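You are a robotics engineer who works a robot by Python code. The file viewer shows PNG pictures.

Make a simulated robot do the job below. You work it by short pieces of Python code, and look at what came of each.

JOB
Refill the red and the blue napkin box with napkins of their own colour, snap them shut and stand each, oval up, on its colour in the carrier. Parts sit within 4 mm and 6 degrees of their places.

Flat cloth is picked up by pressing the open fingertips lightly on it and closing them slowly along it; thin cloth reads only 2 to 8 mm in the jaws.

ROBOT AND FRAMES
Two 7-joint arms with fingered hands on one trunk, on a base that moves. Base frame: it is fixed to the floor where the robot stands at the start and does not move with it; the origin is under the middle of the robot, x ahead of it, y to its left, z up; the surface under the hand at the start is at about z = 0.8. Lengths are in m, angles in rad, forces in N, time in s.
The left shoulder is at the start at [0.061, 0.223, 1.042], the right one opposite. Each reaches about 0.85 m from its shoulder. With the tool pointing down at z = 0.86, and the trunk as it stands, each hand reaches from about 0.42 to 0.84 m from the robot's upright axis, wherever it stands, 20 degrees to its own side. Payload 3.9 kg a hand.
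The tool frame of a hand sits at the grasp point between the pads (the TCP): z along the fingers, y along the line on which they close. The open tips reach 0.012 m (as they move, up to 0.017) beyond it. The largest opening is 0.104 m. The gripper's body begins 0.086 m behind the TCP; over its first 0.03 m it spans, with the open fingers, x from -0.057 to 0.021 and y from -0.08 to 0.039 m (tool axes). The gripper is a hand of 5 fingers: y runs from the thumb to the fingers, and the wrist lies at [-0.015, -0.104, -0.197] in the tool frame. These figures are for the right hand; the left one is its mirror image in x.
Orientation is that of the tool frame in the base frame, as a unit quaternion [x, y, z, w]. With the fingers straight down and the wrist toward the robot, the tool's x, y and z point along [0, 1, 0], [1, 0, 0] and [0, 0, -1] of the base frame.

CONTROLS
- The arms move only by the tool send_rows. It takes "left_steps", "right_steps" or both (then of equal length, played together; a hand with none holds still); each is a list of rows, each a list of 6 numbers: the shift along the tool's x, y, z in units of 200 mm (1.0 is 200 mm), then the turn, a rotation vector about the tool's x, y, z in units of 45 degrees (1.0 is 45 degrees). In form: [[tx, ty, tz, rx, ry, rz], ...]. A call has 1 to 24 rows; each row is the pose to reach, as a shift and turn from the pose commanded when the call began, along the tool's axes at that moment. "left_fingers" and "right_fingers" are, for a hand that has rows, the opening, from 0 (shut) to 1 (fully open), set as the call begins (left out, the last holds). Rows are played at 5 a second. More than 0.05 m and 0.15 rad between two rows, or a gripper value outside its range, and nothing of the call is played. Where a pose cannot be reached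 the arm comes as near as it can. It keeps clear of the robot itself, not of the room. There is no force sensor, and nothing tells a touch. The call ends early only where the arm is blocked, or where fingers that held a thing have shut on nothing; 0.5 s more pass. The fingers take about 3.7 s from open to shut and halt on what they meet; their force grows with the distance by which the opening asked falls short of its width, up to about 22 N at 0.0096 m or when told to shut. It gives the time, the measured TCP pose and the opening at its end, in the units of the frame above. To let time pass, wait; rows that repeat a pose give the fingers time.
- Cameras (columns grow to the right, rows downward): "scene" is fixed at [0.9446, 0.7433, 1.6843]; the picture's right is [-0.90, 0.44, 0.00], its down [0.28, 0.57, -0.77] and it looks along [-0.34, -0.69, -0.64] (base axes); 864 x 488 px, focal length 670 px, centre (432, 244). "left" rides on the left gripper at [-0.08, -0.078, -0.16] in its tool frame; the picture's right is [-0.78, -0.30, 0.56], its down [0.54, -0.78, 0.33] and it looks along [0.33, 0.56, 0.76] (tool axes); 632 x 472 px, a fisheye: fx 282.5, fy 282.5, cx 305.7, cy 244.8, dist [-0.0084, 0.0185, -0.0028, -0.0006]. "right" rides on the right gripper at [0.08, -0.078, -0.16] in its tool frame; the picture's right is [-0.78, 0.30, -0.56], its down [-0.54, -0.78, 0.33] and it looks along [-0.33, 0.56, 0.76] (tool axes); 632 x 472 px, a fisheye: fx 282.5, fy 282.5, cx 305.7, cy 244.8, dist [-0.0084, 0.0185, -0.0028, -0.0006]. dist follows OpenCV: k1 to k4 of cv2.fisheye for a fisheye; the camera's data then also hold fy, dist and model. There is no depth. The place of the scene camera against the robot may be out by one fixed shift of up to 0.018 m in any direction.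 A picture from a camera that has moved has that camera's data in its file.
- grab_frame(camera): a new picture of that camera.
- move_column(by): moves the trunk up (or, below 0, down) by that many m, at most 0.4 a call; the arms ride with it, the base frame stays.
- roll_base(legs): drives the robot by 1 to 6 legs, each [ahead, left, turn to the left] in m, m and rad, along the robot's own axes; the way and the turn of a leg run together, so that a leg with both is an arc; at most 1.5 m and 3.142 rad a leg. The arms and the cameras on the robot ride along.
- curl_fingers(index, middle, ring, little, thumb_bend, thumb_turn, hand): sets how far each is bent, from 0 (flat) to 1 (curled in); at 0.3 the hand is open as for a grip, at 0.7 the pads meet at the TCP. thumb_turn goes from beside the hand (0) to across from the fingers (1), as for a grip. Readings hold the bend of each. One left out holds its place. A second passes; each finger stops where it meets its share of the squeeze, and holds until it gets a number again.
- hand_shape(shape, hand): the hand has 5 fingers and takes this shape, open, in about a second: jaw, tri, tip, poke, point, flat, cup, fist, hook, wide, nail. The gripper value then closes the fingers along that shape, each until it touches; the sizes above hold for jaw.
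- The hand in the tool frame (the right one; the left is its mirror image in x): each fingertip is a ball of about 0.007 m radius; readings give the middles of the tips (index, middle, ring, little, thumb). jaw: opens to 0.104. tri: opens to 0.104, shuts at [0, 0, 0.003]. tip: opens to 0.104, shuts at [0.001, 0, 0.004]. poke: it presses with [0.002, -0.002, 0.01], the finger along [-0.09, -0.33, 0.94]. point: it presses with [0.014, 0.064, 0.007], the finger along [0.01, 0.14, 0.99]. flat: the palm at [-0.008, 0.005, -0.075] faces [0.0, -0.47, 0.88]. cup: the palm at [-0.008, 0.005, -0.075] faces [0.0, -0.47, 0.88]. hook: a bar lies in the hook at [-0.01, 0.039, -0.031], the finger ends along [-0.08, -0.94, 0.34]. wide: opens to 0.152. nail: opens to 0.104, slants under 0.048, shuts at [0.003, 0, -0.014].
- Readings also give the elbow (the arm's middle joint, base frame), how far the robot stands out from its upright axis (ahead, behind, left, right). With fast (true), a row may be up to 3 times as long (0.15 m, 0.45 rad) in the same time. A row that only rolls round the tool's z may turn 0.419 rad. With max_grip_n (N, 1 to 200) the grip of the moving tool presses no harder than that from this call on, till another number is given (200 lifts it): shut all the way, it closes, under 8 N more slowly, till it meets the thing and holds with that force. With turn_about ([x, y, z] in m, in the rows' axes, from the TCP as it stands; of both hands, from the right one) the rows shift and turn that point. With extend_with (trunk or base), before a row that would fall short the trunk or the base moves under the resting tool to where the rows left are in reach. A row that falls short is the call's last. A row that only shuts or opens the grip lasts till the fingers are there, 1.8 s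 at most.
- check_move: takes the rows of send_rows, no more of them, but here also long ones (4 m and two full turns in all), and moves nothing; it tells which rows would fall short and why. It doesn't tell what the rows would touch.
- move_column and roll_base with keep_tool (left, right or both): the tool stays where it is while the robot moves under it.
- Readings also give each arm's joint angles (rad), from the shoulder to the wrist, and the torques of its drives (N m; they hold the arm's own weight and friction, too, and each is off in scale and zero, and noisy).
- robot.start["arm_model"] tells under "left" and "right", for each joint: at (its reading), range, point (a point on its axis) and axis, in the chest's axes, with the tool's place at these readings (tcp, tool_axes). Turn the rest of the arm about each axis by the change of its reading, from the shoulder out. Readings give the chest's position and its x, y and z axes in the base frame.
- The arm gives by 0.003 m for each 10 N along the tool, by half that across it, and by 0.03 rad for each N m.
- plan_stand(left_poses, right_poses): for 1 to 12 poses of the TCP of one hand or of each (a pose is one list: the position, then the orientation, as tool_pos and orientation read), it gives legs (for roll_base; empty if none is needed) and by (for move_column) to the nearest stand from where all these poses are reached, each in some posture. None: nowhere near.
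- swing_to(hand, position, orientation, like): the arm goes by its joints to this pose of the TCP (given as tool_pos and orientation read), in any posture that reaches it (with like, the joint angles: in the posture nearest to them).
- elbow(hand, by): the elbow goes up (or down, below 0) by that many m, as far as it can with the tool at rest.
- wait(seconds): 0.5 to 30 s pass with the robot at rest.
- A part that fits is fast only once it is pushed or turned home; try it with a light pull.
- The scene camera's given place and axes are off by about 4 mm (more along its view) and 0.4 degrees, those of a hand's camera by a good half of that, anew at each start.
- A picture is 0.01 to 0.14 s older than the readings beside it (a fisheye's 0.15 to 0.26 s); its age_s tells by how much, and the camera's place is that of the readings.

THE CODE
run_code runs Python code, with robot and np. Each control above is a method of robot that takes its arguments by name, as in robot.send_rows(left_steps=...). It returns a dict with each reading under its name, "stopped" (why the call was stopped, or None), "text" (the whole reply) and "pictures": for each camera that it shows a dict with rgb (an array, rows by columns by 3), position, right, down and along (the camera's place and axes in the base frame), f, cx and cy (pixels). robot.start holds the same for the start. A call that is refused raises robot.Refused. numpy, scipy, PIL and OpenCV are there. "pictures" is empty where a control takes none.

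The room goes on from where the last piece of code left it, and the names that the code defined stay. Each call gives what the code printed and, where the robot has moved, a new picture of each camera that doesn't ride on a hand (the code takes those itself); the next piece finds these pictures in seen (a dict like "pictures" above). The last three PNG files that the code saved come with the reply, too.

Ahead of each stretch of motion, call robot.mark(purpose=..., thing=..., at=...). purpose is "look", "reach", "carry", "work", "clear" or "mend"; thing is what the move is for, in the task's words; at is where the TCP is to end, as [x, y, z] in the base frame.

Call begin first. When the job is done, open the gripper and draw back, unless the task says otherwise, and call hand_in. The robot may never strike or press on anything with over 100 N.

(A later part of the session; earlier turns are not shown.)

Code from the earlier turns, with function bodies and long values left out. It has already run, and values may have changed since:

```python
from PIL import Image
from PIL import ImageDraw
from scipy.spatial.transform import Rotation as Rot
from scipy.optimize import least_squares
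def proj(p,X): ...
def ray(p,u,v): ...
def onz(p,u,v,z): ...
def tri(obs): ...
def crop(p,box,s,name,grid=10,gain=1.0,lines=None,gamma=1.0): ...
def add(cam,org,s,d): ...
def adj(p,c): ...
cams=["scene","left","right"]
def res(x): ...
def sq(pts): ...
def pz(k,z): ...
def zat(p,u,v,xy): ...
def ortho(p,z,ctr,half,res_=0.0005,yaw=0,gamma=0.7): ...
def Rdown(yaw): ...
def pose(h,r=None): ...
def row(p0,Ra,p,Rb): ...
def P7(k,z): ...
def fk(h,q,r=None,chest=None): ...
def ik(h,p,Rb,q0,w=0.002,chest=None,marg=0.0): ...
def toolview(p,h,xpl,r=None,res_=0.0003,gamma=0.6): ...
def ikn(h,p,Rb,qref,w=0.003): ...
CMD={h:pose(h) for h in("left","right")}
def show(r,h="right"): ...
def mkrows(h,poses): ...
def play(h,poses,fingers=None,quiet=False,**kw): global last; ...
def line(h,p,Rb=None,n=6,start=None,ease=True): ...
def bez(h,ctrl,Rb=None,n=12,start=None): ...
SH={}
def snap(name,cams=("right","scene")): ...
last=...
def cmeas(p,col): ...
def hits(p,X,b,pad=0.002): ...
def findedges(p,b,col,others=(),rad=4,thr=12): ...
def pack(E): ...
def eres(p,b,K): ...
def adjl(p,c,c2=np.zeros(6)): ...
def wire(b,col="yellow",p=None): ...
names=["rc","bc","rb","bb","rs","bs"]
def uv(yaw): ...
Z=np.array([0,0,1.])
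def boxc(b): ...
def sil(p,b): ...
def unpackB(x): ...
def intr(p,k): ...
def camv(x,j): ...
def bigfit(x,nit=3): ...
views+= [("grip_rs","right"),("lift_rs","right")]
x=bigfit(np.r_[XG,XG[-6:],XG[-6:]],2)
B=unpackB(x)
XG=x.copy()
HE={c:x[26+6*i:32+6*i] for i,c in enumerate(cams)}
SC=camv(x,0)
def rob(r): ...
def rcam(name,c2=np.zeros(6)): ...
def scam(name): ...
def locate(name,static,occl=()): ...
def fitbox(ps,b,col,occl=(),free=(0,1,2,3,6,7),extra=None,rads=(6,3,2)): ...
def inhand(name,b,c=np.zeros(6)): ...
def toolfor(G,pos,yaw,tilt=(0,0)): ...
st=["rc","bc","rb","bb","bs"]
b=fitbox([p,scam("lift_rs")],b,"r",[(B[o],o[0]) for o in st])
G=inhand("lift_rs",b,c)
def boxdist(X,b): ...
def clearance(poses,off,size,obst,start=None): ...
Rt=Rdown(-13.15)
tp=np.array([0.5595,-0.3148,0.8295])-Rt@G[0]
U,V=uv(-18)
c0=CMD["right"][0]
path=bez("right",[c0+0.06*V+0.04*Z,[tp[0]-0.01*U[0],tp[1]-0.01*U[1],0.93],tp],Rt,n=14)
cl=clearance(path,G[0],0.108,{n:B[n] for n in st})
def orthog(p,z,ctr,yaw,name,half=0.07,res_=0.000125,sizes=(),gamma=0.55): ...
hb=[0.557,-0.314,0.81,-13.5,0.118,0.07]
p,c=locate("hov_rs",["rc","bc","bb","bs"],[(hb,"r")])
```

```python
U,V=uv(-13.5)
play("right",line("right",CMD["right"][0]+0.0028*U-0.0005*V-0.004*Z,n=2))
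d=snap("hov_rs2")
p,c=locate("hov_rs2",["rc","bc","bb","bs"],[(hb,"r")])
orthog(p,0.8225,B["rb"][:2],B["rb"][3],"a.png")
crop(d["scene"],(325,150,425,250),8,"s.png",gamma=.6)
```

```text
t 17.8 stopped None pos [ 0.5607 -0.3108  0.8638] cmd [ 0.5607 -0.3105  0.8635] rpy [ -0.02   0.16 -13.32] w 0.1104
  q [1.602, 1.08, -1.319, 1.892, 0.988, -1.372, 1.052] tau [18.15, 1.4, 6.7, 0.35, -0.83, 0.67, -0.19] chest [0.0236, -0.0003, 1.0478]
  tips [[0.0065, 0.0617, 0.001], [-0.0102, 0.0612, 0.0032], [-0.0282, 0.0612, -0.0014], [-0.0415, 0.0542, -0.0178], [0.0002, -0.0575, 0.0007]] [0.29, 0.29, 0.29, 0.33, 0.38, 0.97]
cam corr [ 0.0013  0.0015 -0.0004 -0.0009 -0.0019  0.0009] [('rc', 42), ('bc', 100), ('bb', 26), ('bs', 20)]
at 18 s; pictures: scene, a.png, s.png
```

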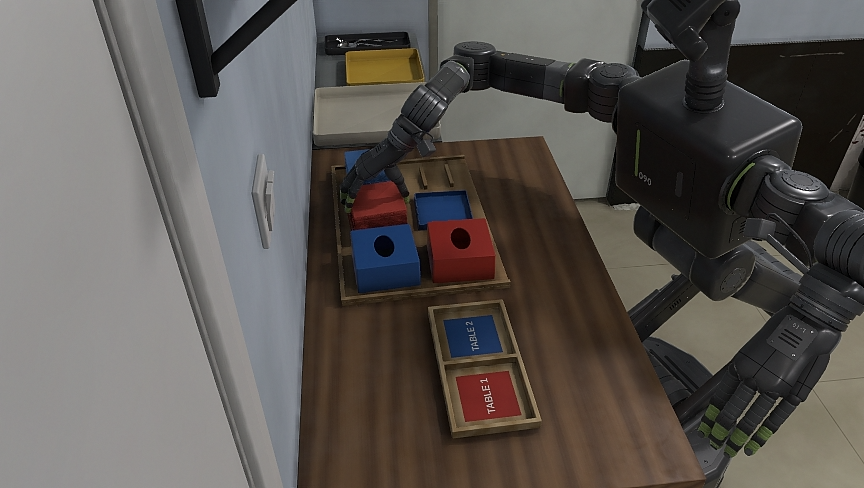

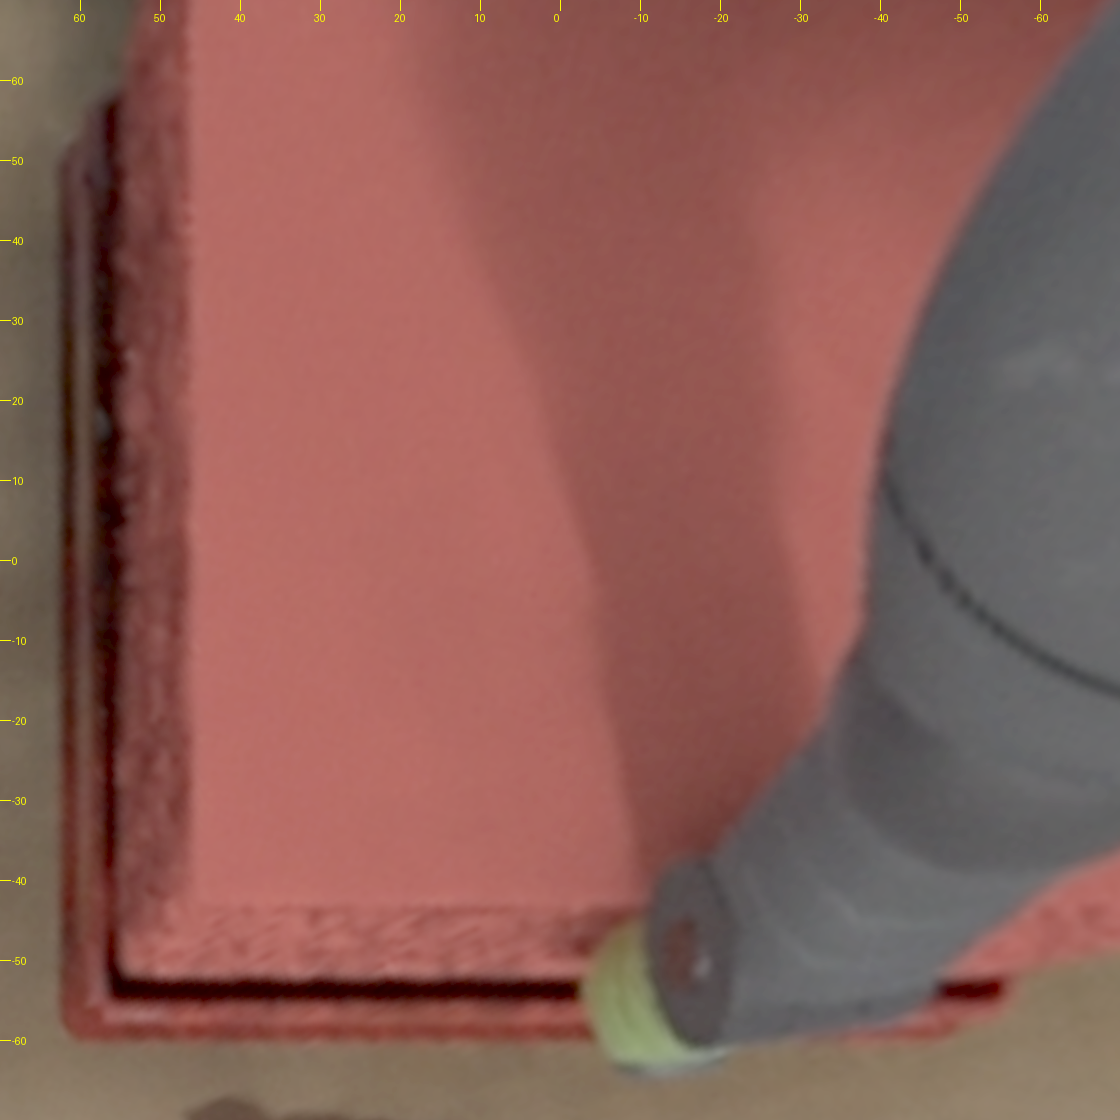

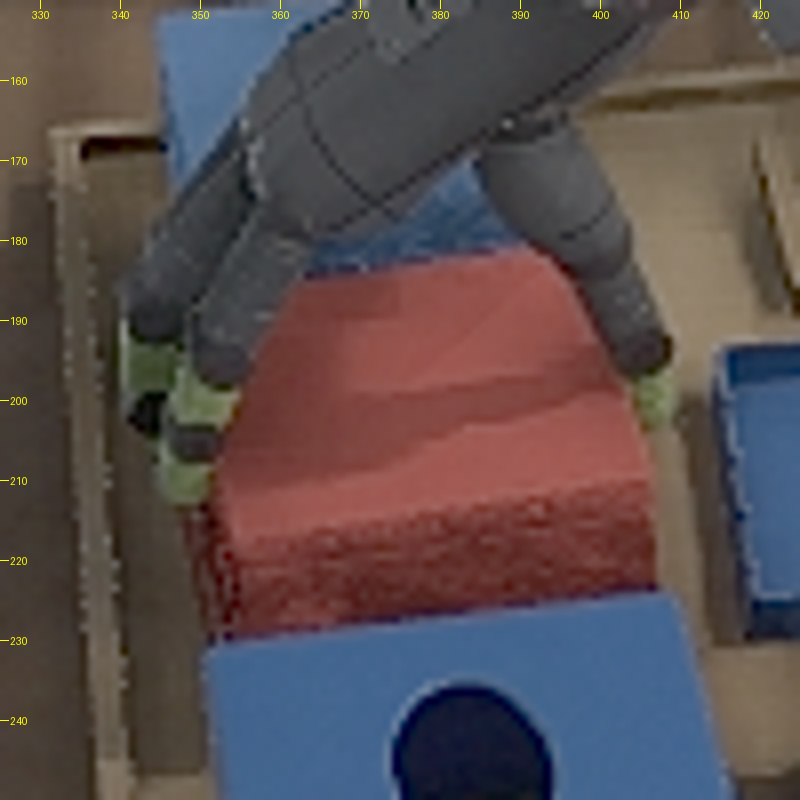

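```python
play("right",line("right",CMD["right"][0]-0.0003*U-0.0003*V-0.015*Z,n=4))
d=snap("in_rs")
p,c=locate("in_rs",["rc","bc","bb","bs"],[(hb,"r")])
orthog(p,0.8225,B["rb"][:2],B["rb"][3],"a.png")
crop(d["scene"],(325,150,425,250),8,"s.png",gamma=.6)
crop(d["right"],(170,180,390,410),5,"b.png",gamma=.6)
```

```text
t 19.1 stopped None pos [ 0.5594 -0.31    0.85  ] cmd [ 0.5603 -0.3107  0.8485] rpy [  0.     0.   -13.24] w 0.0992
  q [1.573, 1.084, -1.328, 1.897, 0.962, -1.346, 1.066] tau [18.02, 2.93, 6.58, 0.12, -0.66, 0.42, -0.11] chest [0.0235, -0.0002, 1.0478]
  tips [[0.0057, 0.0632, 0.0003], [-0.0104, 0.0609, 0.0033], [-0.0284, 0.0611, 0.0], [-0.0415, 0.0542, -0.0178], [0.001, -0.0582, 0.0009]] [0.29, 0.29, 0.29, 0.33, 0.37, 0.97]
cam corr [ 0.0017  0.0017 -0.0005  0.0004 -0.0006  0.0045] [('rc', 20), ('bc', 95), ('bb', 18), ('bs', 17)]
at 19 s; pictures: scene, a.png, s.png, b.png
```

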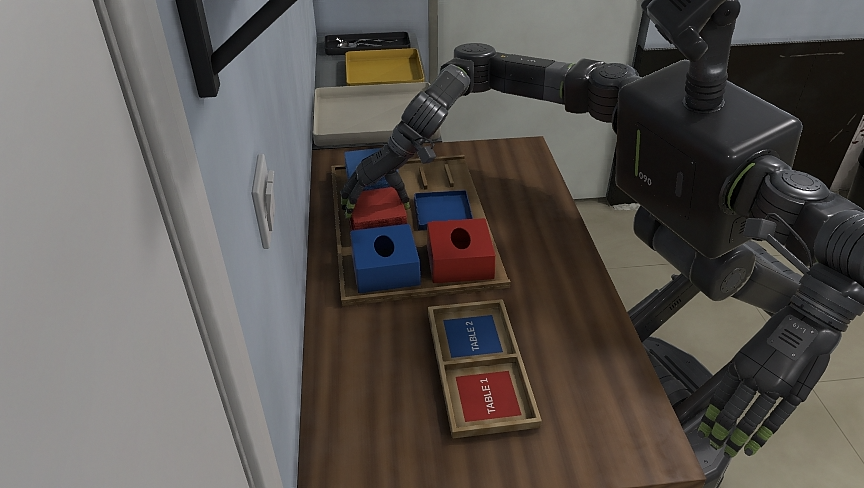

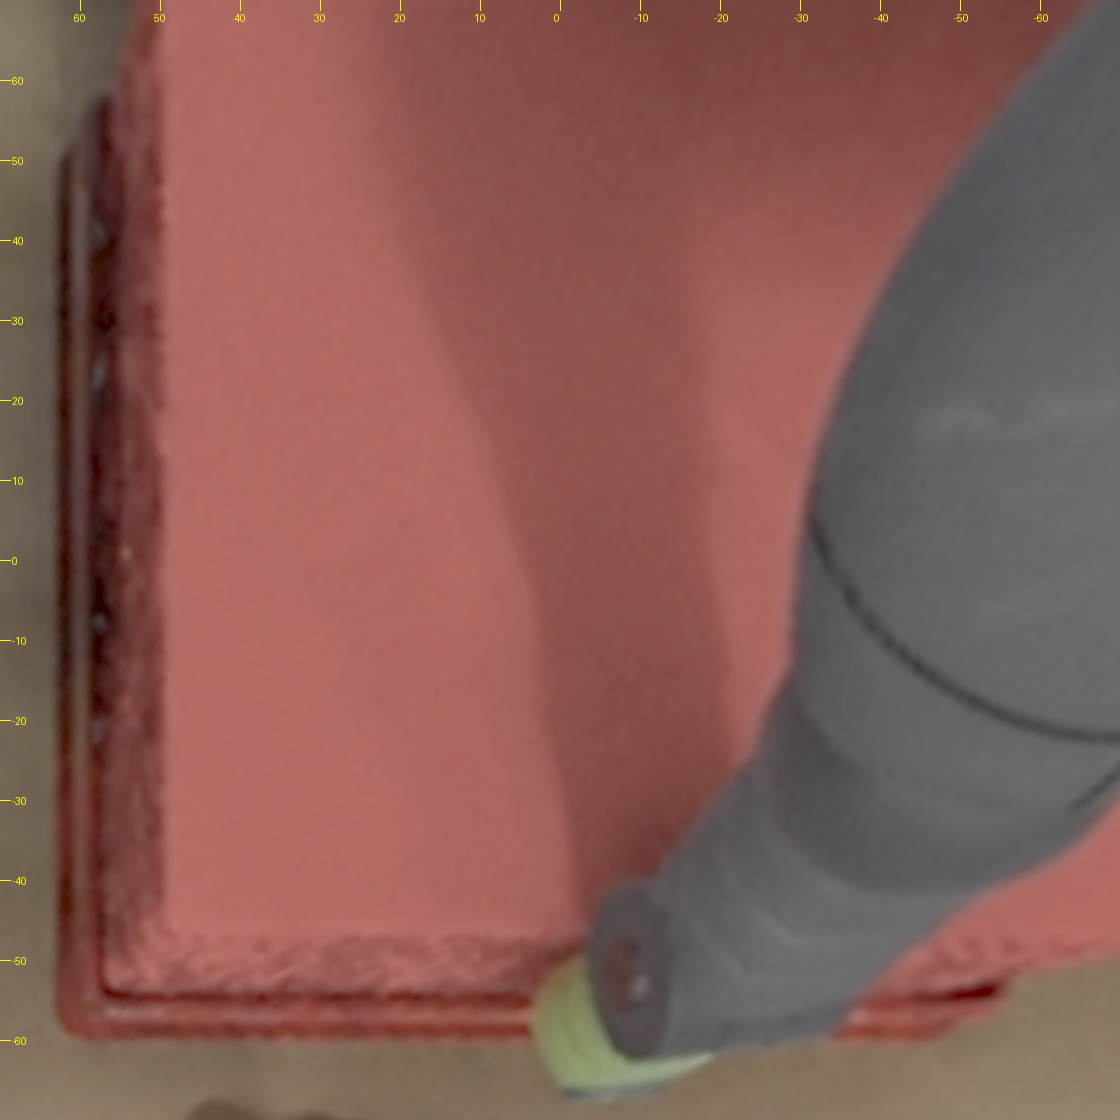

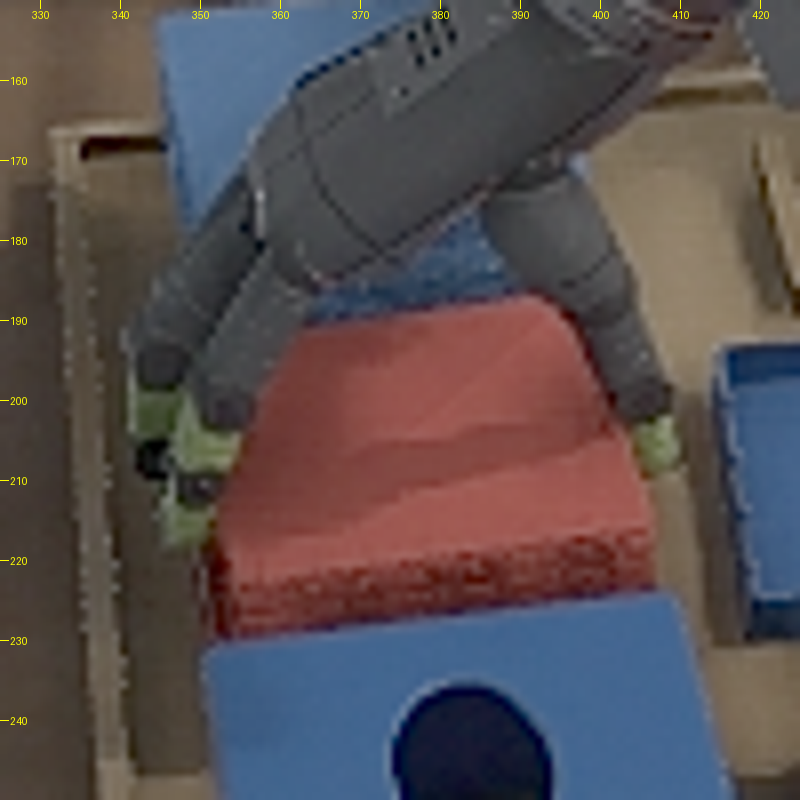

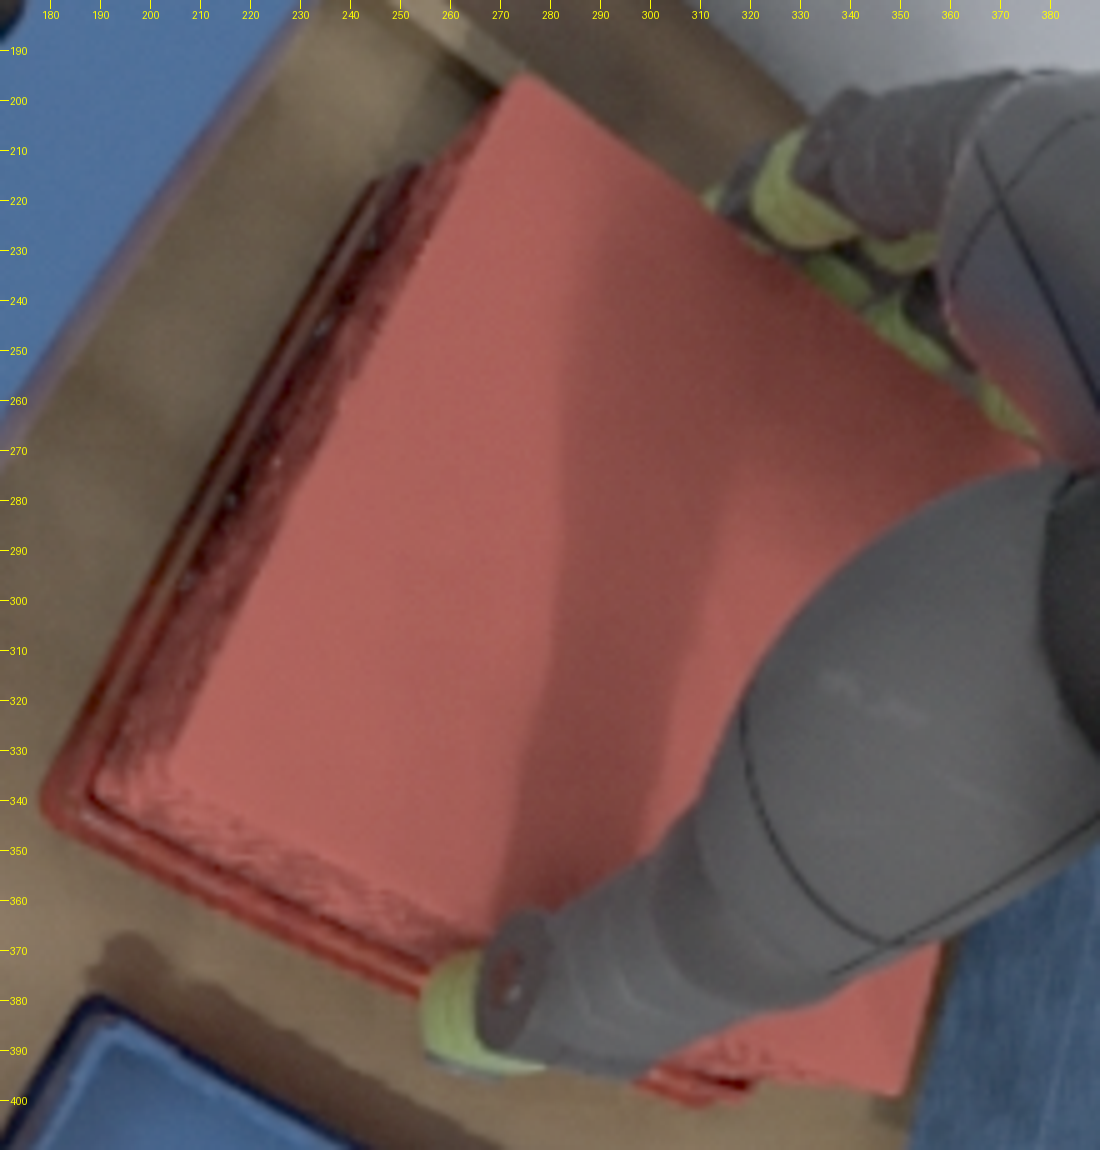

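```python
robot.mark(purpose="clear",thing="red napkins",at=list(CMD["right"][0]))
play("right",[CMD["right"]],fingers=0.82)
d=snap("rel_rs")
p,c=locate("rel_rs",["rc","bc","bb","bs"],[(hb,"r")])
rs_in=[0.5598,-0.3138,0.810,-13.5,0.1075,0.0496]
crop(p,(170,180,390,410),5,"b.png",gamma=.6,lines=wire(rs_in,p=p))
crop(scam("rel_rs"),(325,150,425,250),8,"s.png",gamma=.6,lines=wire(rs_in,p=SC))
```

```text
t 20.7 stopped None pos [ 0.5601 -0.3105  0.8484] cmd [ 0.5603 -0.3107  0.8485] rpy [  0.07   0.09 -13.24] w 0.1255
  q [1.571, 1.082, -1.328, 1.894, 0.962, -1.344, 1.065] tau [18.28, 2.1, 6.41, 0.43, -0.63, 0.46, -0.14] chest [0.0236, -0.0002, 1.0478]
  tips [[0.0062, 0.0685, -0.0041], [-0.0111, 0.0692, -0.0028], [-0.0282, 0.0698, -0.0065], [-0.0424, 0.061, -0.0217], [0.0, -0.0699, -0.0036]] [0.24, 0.24, 0.23, 0.25, 0.0, 1.0]
cam corr [-0.      0.0011 -0.0016 -0.0004  0.0007  0.0049] [('rc', 20), ('bc', 105), ('bb', 8), ('bs', 17)]
at 21 s; pictures: scene, b.png, s.png
```

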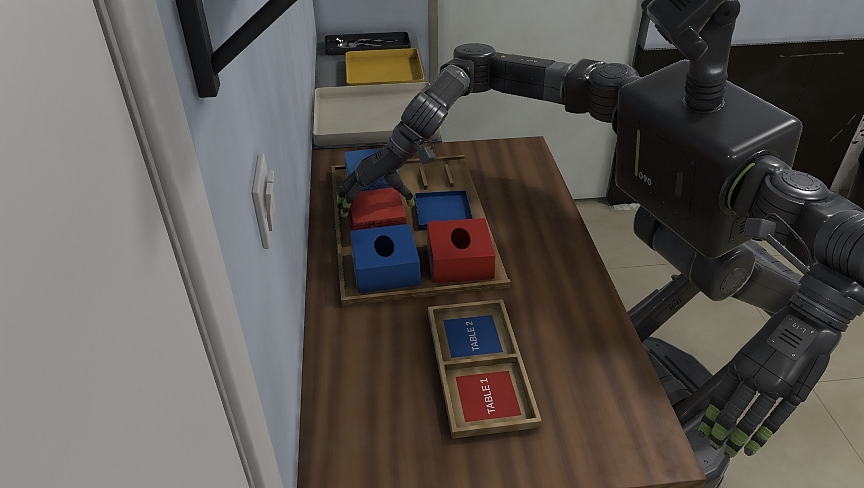

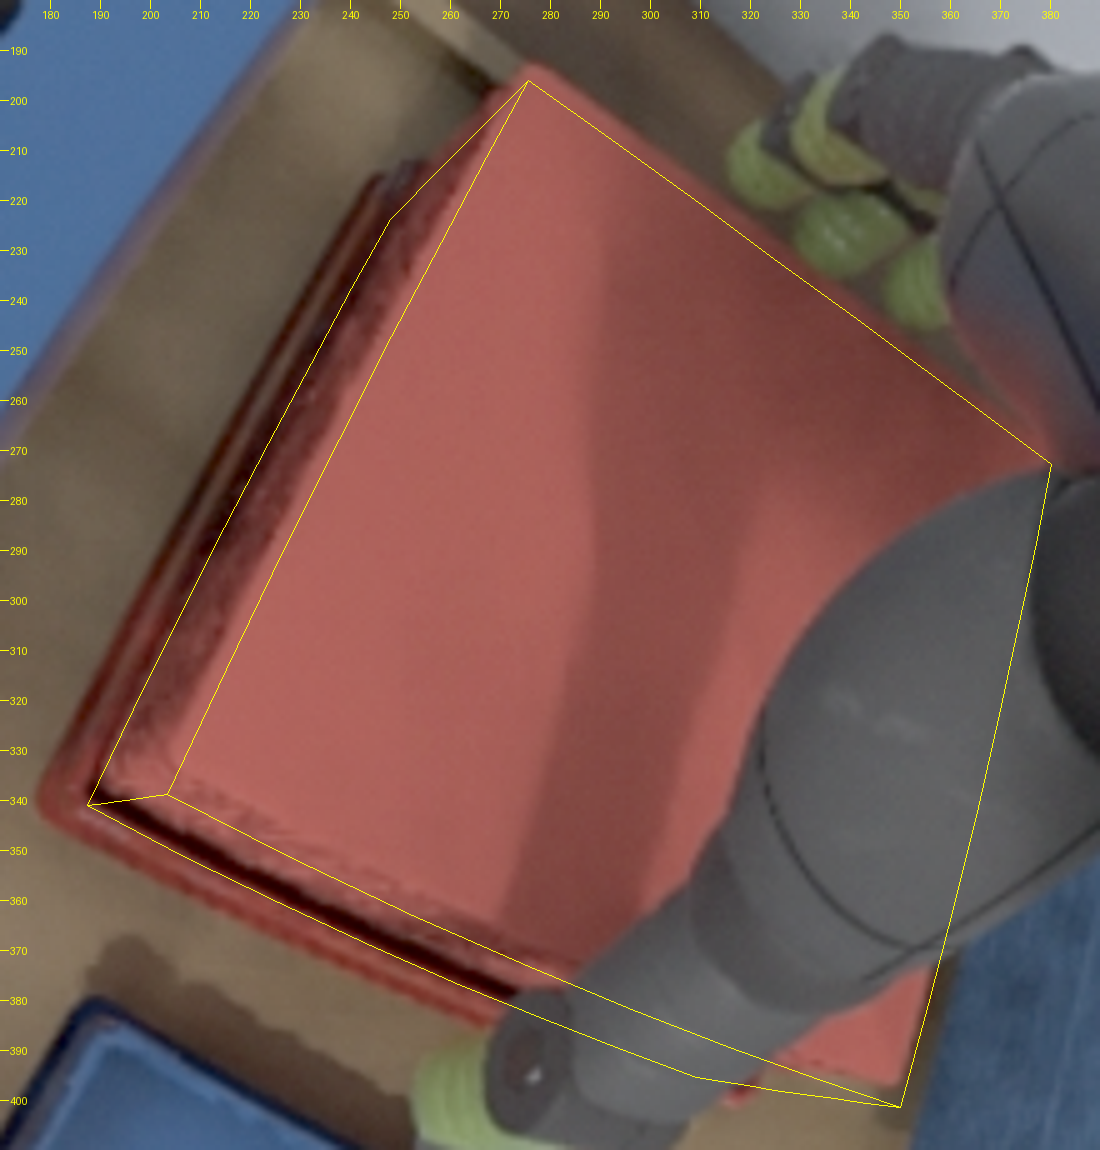

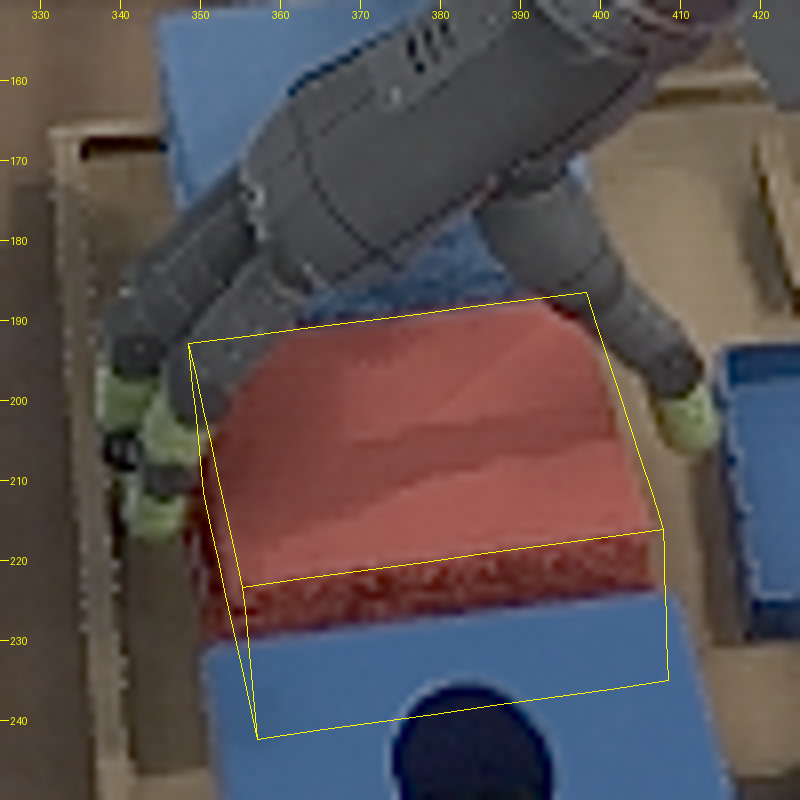

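```python
def tipclear(poses,obst,tips=None):
    tips=np.array(tips if tips is not None else last["right_fingertips"]); ps=[CMD["right"]]+poses
    X=np.concatenate([(ps[i][0]*(1-k)+ps[i+1][0]*k)+tips@ps[i][1].T for i in range(len(ps)-1) for k in(0,.33,.66,1)])
    return {n:round(float(boxdist(X,b).min())-0.007,4) for n,b in obst.items()}
U,V=uv(-14.3)
g=np.array([0.5150,-0.4565,0.856])-0.0015*U+0.0038*V
c0=CMD["right"][0]
path=bez("right",[[c0[0],c0[1],0.915],[g[0],g[1],0.915],g],Rdown(-14.3),n=13)
print(tipclear(path,dict(rs=rs_in,bs=B["bs"])))
robot.mark(purpose="reach",thing="blue napkins",at=list(g))
play("right",path)
d=snap("at_bs")
p=rcam("at_bs")
bsn=fitbox([p],B["bs"],"b",[],free=(0,1,2,3))
print(inhand("at_bs",bsn))
rs_in=fitbox([p,scam("at_bs")],rs_in,"r",[(B[o],o[0]) for o in("rb","bc","rc")],free=(0,1,2,3))
crop(p,(0,0,440,440),3,"b.png",grid=0,gamma=.6,lines=wire(bsn,p=p))
crop(scam("at_bs"),(325,130,445,250),8,"s.png",gamma=.6)
```

```text
{'rs': 0.0058, 'bs': 0.0028}
t 23.9 stopped None pos [ 0.5146 -0.452   0.8552] cmd [ 0.5145 -0.4524  0.856 ] rpy [ -0.09   0.07 -14.13] w 0.1253
  q [1.491, 1.429, -1.246, 1.852, 1.138, -1.147, 0.738] tau [12.7, 4.31, 6.57, 0.13, -0.49, 0.73, -0.13] chest [0.0231, -0.0007, 1.0478]
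  tips [[0.0057, 0.0697, -0.0029], [-0.0111, 0.0692, -0.0028], [-0.0282, 0.0698, -0.0065], [-0.0434, 0.0633, -0.0238], [0.0, -0.0699, -0.0036]] [0.25, 0.25, 0.23, 0.21, 0.0, 1.0]
box [  0.5141  -0.4565   0.8208 -14.6692   0.1075   0.0496   0.       0.    ] n [72] rms [0.14] sd [0.0001 0.0001 0.0003 0.1303]
(array([-0.00445643,  0.0006353 ,  0.03442893]), array([[-0.00942086,  0.99995438, -0.00157682],
       [ 0.99995489,  0.00941893, -0.00122908],
       [-0.00121417, -0.00158833, -0.999998  ]]))
box [  0.562   -0.3134   0.8108 -14.1643   0.1075   0.0496   0.       0.    ] n [60, 14] rms [0.09, 0.14] sd [0.0003 0.0002 0.0002 0.1691]
at 24 s; pictures: scene, b.png, s.png
```

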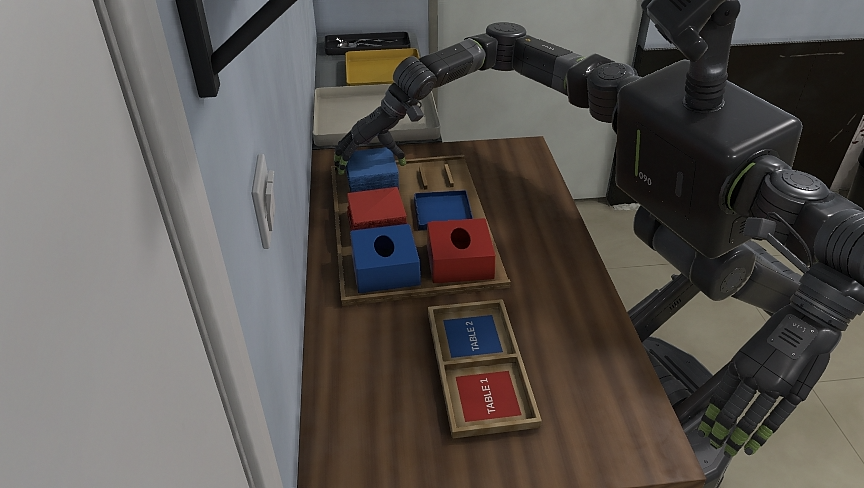

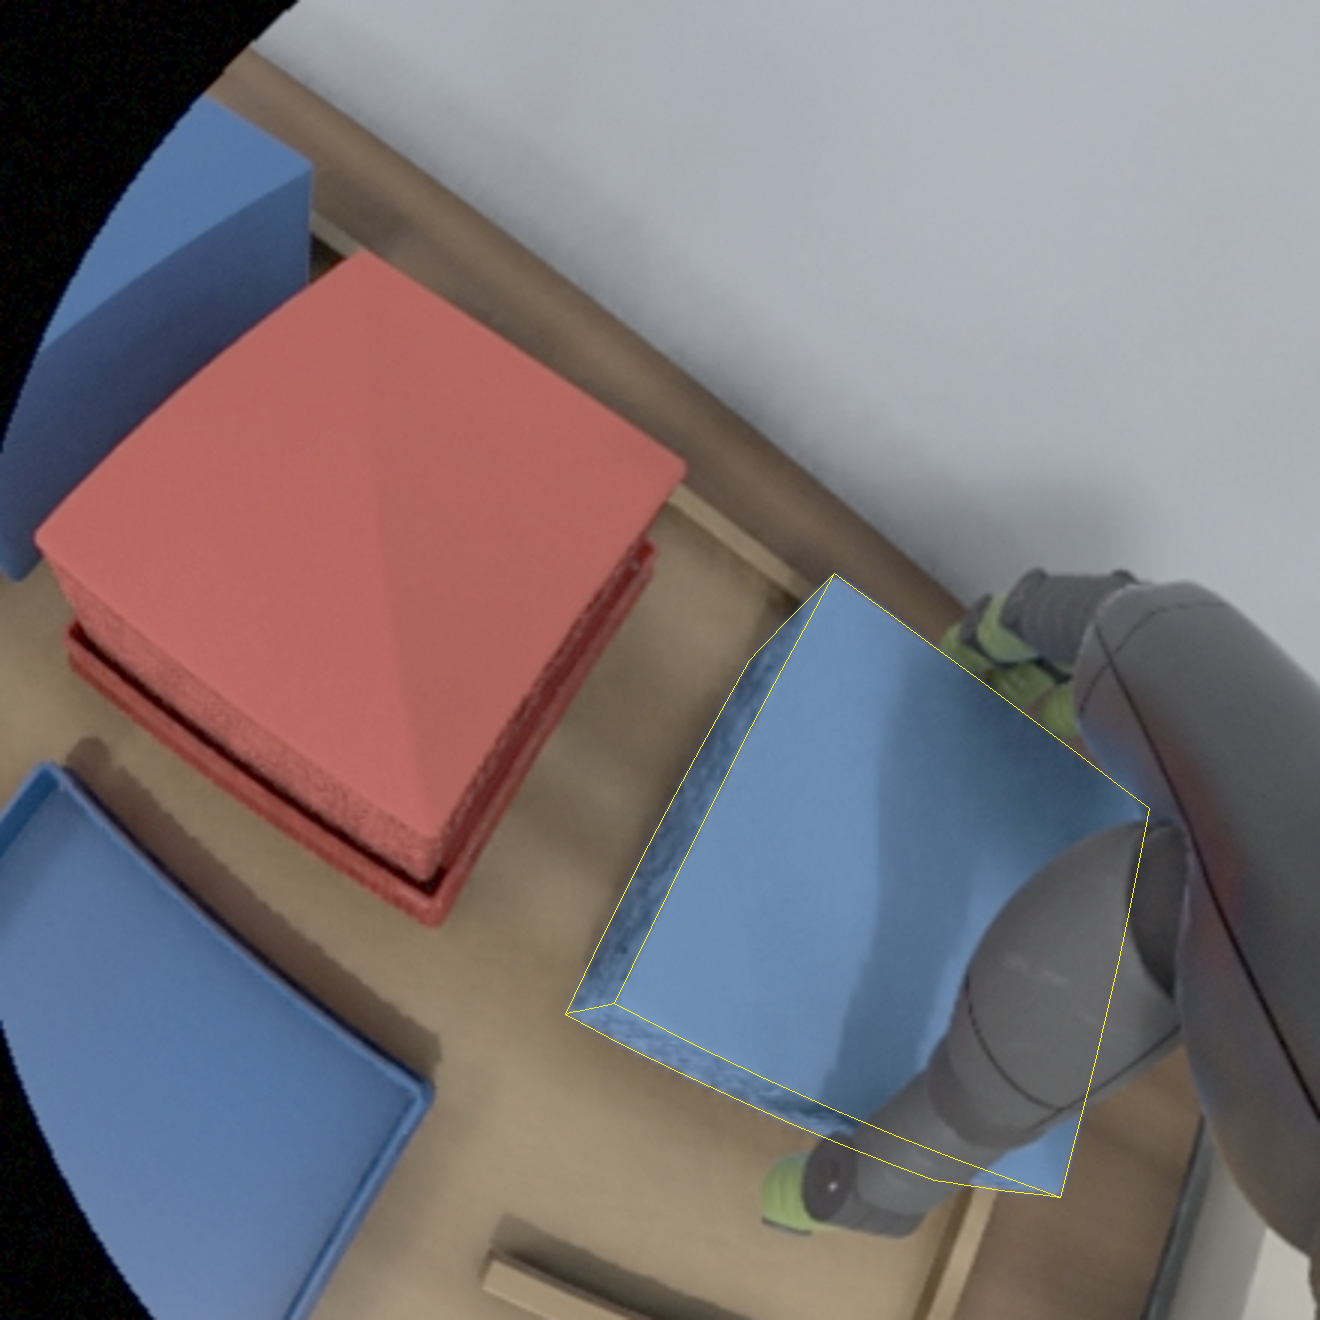

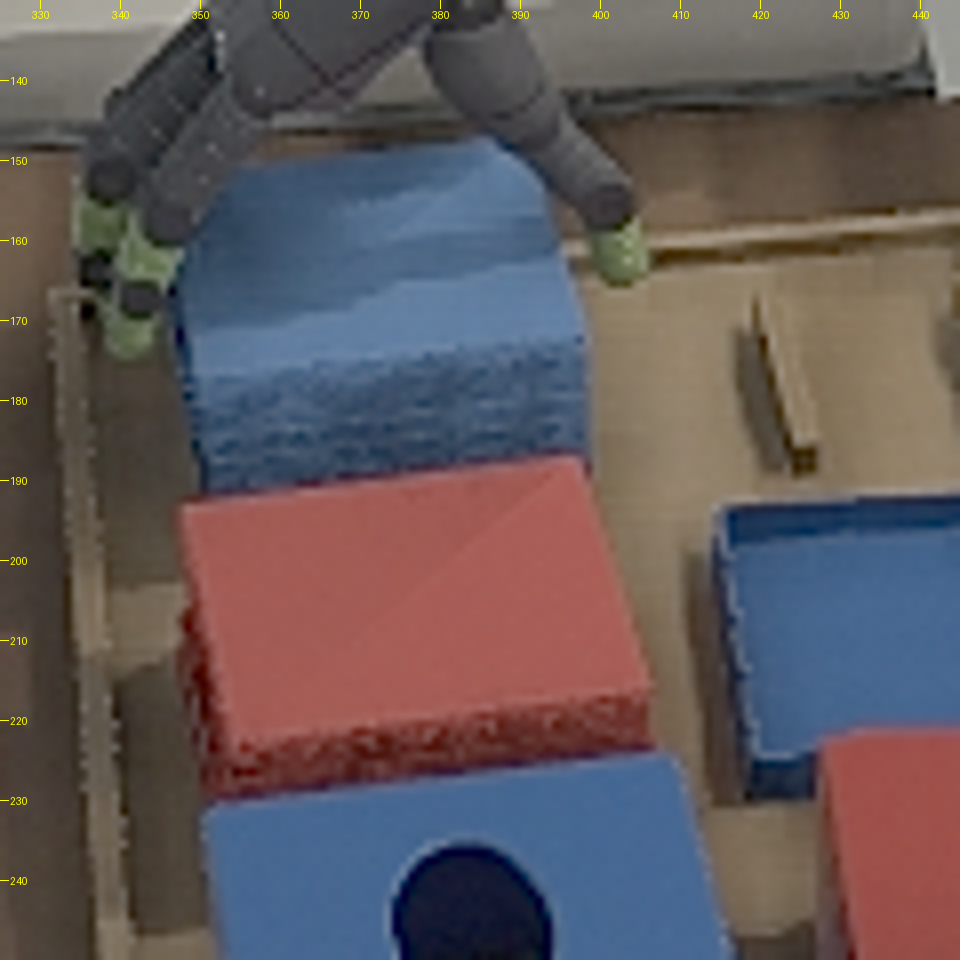

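```python
play("right",[CMD["right"]],fingers=0.102/0.152,max_grip_n=12)
d=snap("grip_bs")
p=rcam("grip_bs")
b=fitbox([p,scam("grip_bs")],bsn,"b",[(rs_in,"r")])
G=inhand("grip_bs",b); print(G)
crop(p,(170,180,390,410),5,"b.png",gamma=.6,lines=wire(b,p=p))
Rt=Rdown(-20.56-(b[3]+14.2)); tp=np.array([0.4167,-0.2885,0.830])-Rt@G[0]
U,V=uv(-18); c0=CMD["right"][0]
path=bez("right",[c0+0.06*Z,[tp[0]-0.02*V[0],tp[1]-0.02*V[1],0.925],tp],Rt,n=15)
print(clearance(path,G[0],0.108,dict(rs=rs_in,rc=B["rc"],bb=B["bb"])),tp)
```

```text
t 25.2 stopped None pos [ 0.5148 -0.4519  0.856 ] cmd [ 0.5145 -0.4524  0.856 ] rpy [ -0.09   0.07 -14.13] w 0.1105
  q [1.492, 1.429, -1.244, 1.852, 1.138, -1.148, 0.738] tau [12.35, 4.28, 5.87, 0.07, -0.26, 0.31, -0.18] chest [0.023, -0.0006, 1.0478]
  tips [[0.006, 0.0606, 0.0009], [-0.0094, 0.0609, 0.0023], [-0.0279, 0.0594, -0.0005], [-0.0424, 0.0558, -0.0178], [-0.0001, -0.0601, 0.0015]] [0.3, 0.29, 0.3, 0.33, 0.38, 0.97]
box [  0.514   -0.4568   0.8216 -15.1166   0.1075   0.0496   0.6354   0.5843] n [69, 11] rms [0.16, 0.68] sd [0.0001 0.0001 0.0003 0.1815 0.461  0.4881]
(array([-0.00491104,  0.00049584,  0.03438387]), array([[-0.01721258,  0.99976939, -0.01284086],
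       [ 0.99981139,  0.017326  ,  0.00877503],
       [ 0.00899549, -0.01268739, -0.99987905]]))
{'rs': 0.0218, 'rc': 0.05, 'bb': 0.0083} [ 0.41788393 -0.28370808  0.86438387]
at 25 s; pictures: scene, b.png
```

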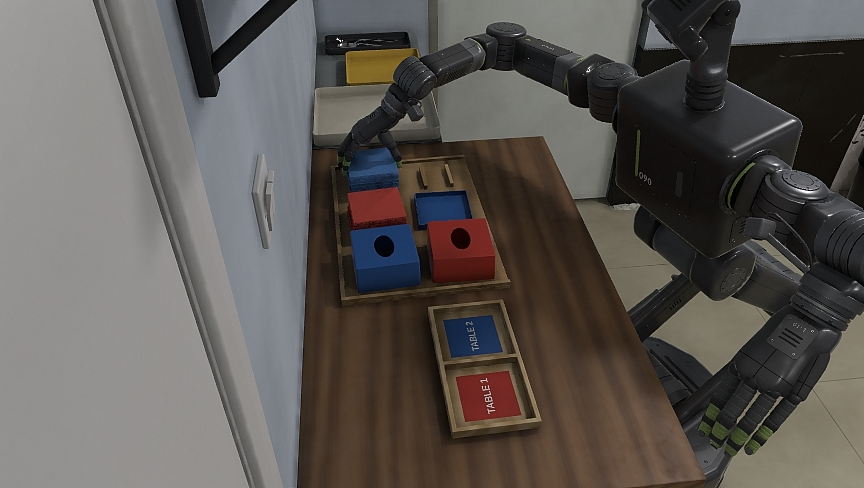

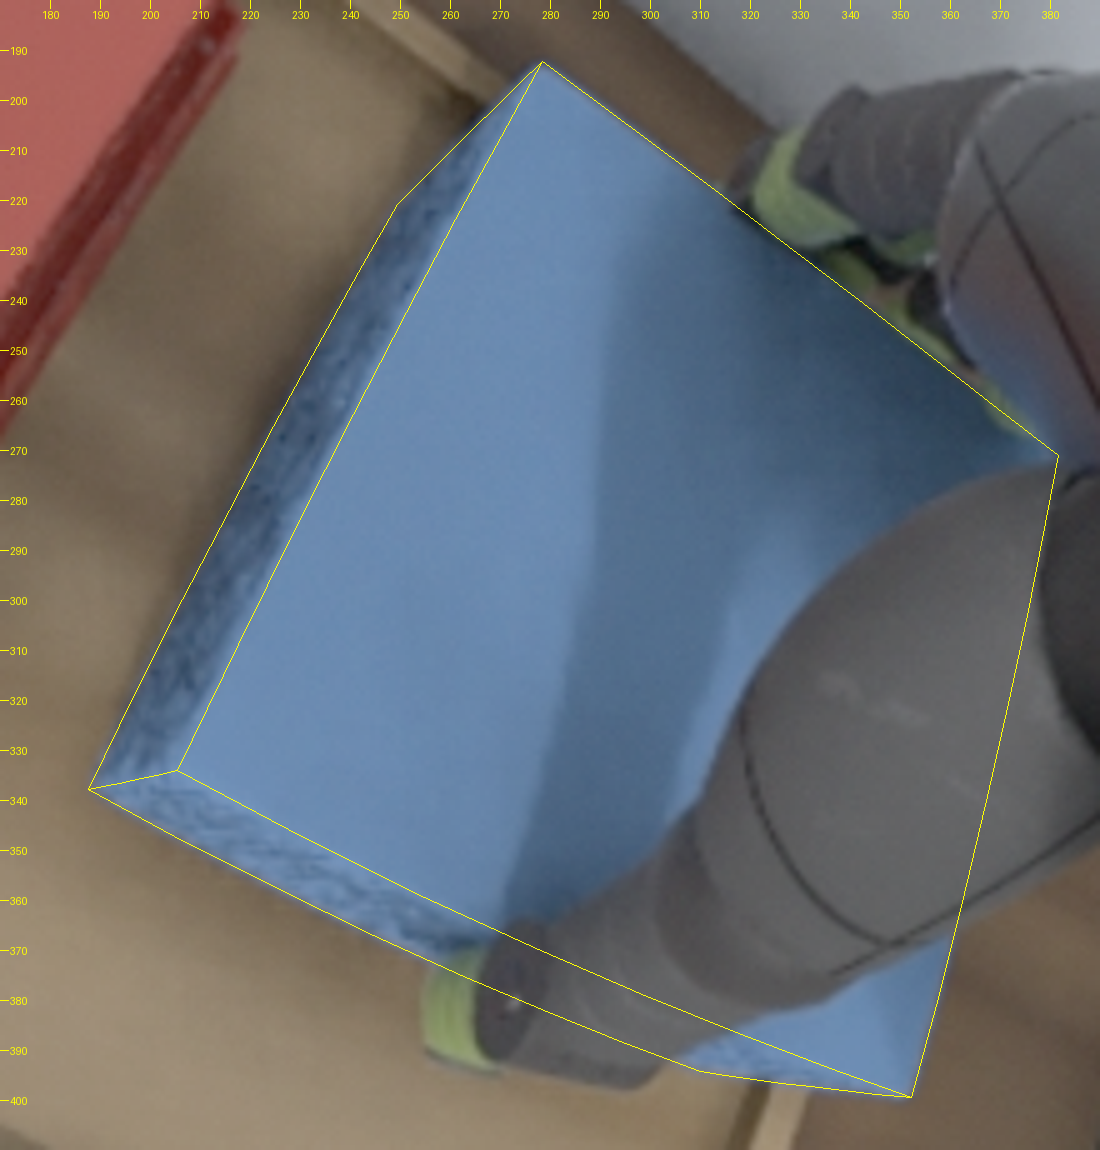

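```python
robot.mark(purpose="carry",thing="blue napkins",at=[tp[0],tp[1],0.846])
play("right",path)
d=snap("hov_bs")
p=rcam("hov_bs")
orthog(p,0.8225,B["bb"][:2],B["bb"][3],"a.png")
crop(p,(170,180,390,410),5,"b.png",gamma=.6)
crop(d["scene"],(390,140,490,240),8,"s.png",gamma=.6)
```

```text
clock: 26.8
left_tool_pos: [0.4188, 0.4707, 1.0321]
left_orientation: [0.632, 0.775, -0.002, 0.001]
left_width: 0.104
left_shape: jaw
left_bend: [0.3, 0.3, 0.3, 0.3, 0.3, 0.97]
left_fingertips: [[-0.006, 0.0585, 0.0031], [0.0107, 0.0588, 0.0042], [0.0282, 0.0596, 0.0001], [0.0427, 0.0571, -0.019], [0.0004, -0.059, 0.0018]]
left_joint angles: [1.817, 1.557, -0.991, 1.913, 1.456, -1.625, 0.515]
left_joint torques: [4.89, 0.34, 7.09, -0.86, -0.35, 0.89, 0.03]
left_elbow: [0.0817, 0.5488, 1.0554]
right_tool_pos: [0.4812, -0.4053, 0.9171]
right_orientation: [0.798, 0.602, 0.001, 0.002]
right_width:
t 26.8 stopped stopped in row 6 (right hand): the held thing left the tool; the commanded pose is now the measured one pos [ 0.4812 -0.4053  0.9171] cmd [ 0.4812 -0.4053  0.9171] rpy [ -0.05  -0.25 -15.94] w 0.0981
  q [1.583, 1.431, -1.143, 2.039, 1.171, -1.395, 0.874] tau [12.76, 2.32, 6.31, -0.2, -0.49, 0.5, -0.19] chest [0.0228, -0.0004, 1.0479]
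  tips [[0.0061, 0.0565, 0.0042], [-0.0108, 0.0581, 0.0037], [-0.0276, 0.0587, 0.0002], [-0.0431, 0.0562, -0.0192], [-0.0008, -0.0593, 0.002]] [0.32, 0.31, 0.31, 0.32, 0.14, 0.97]
at 27 s; pictures: scene, a.png, b.png, s.png
```

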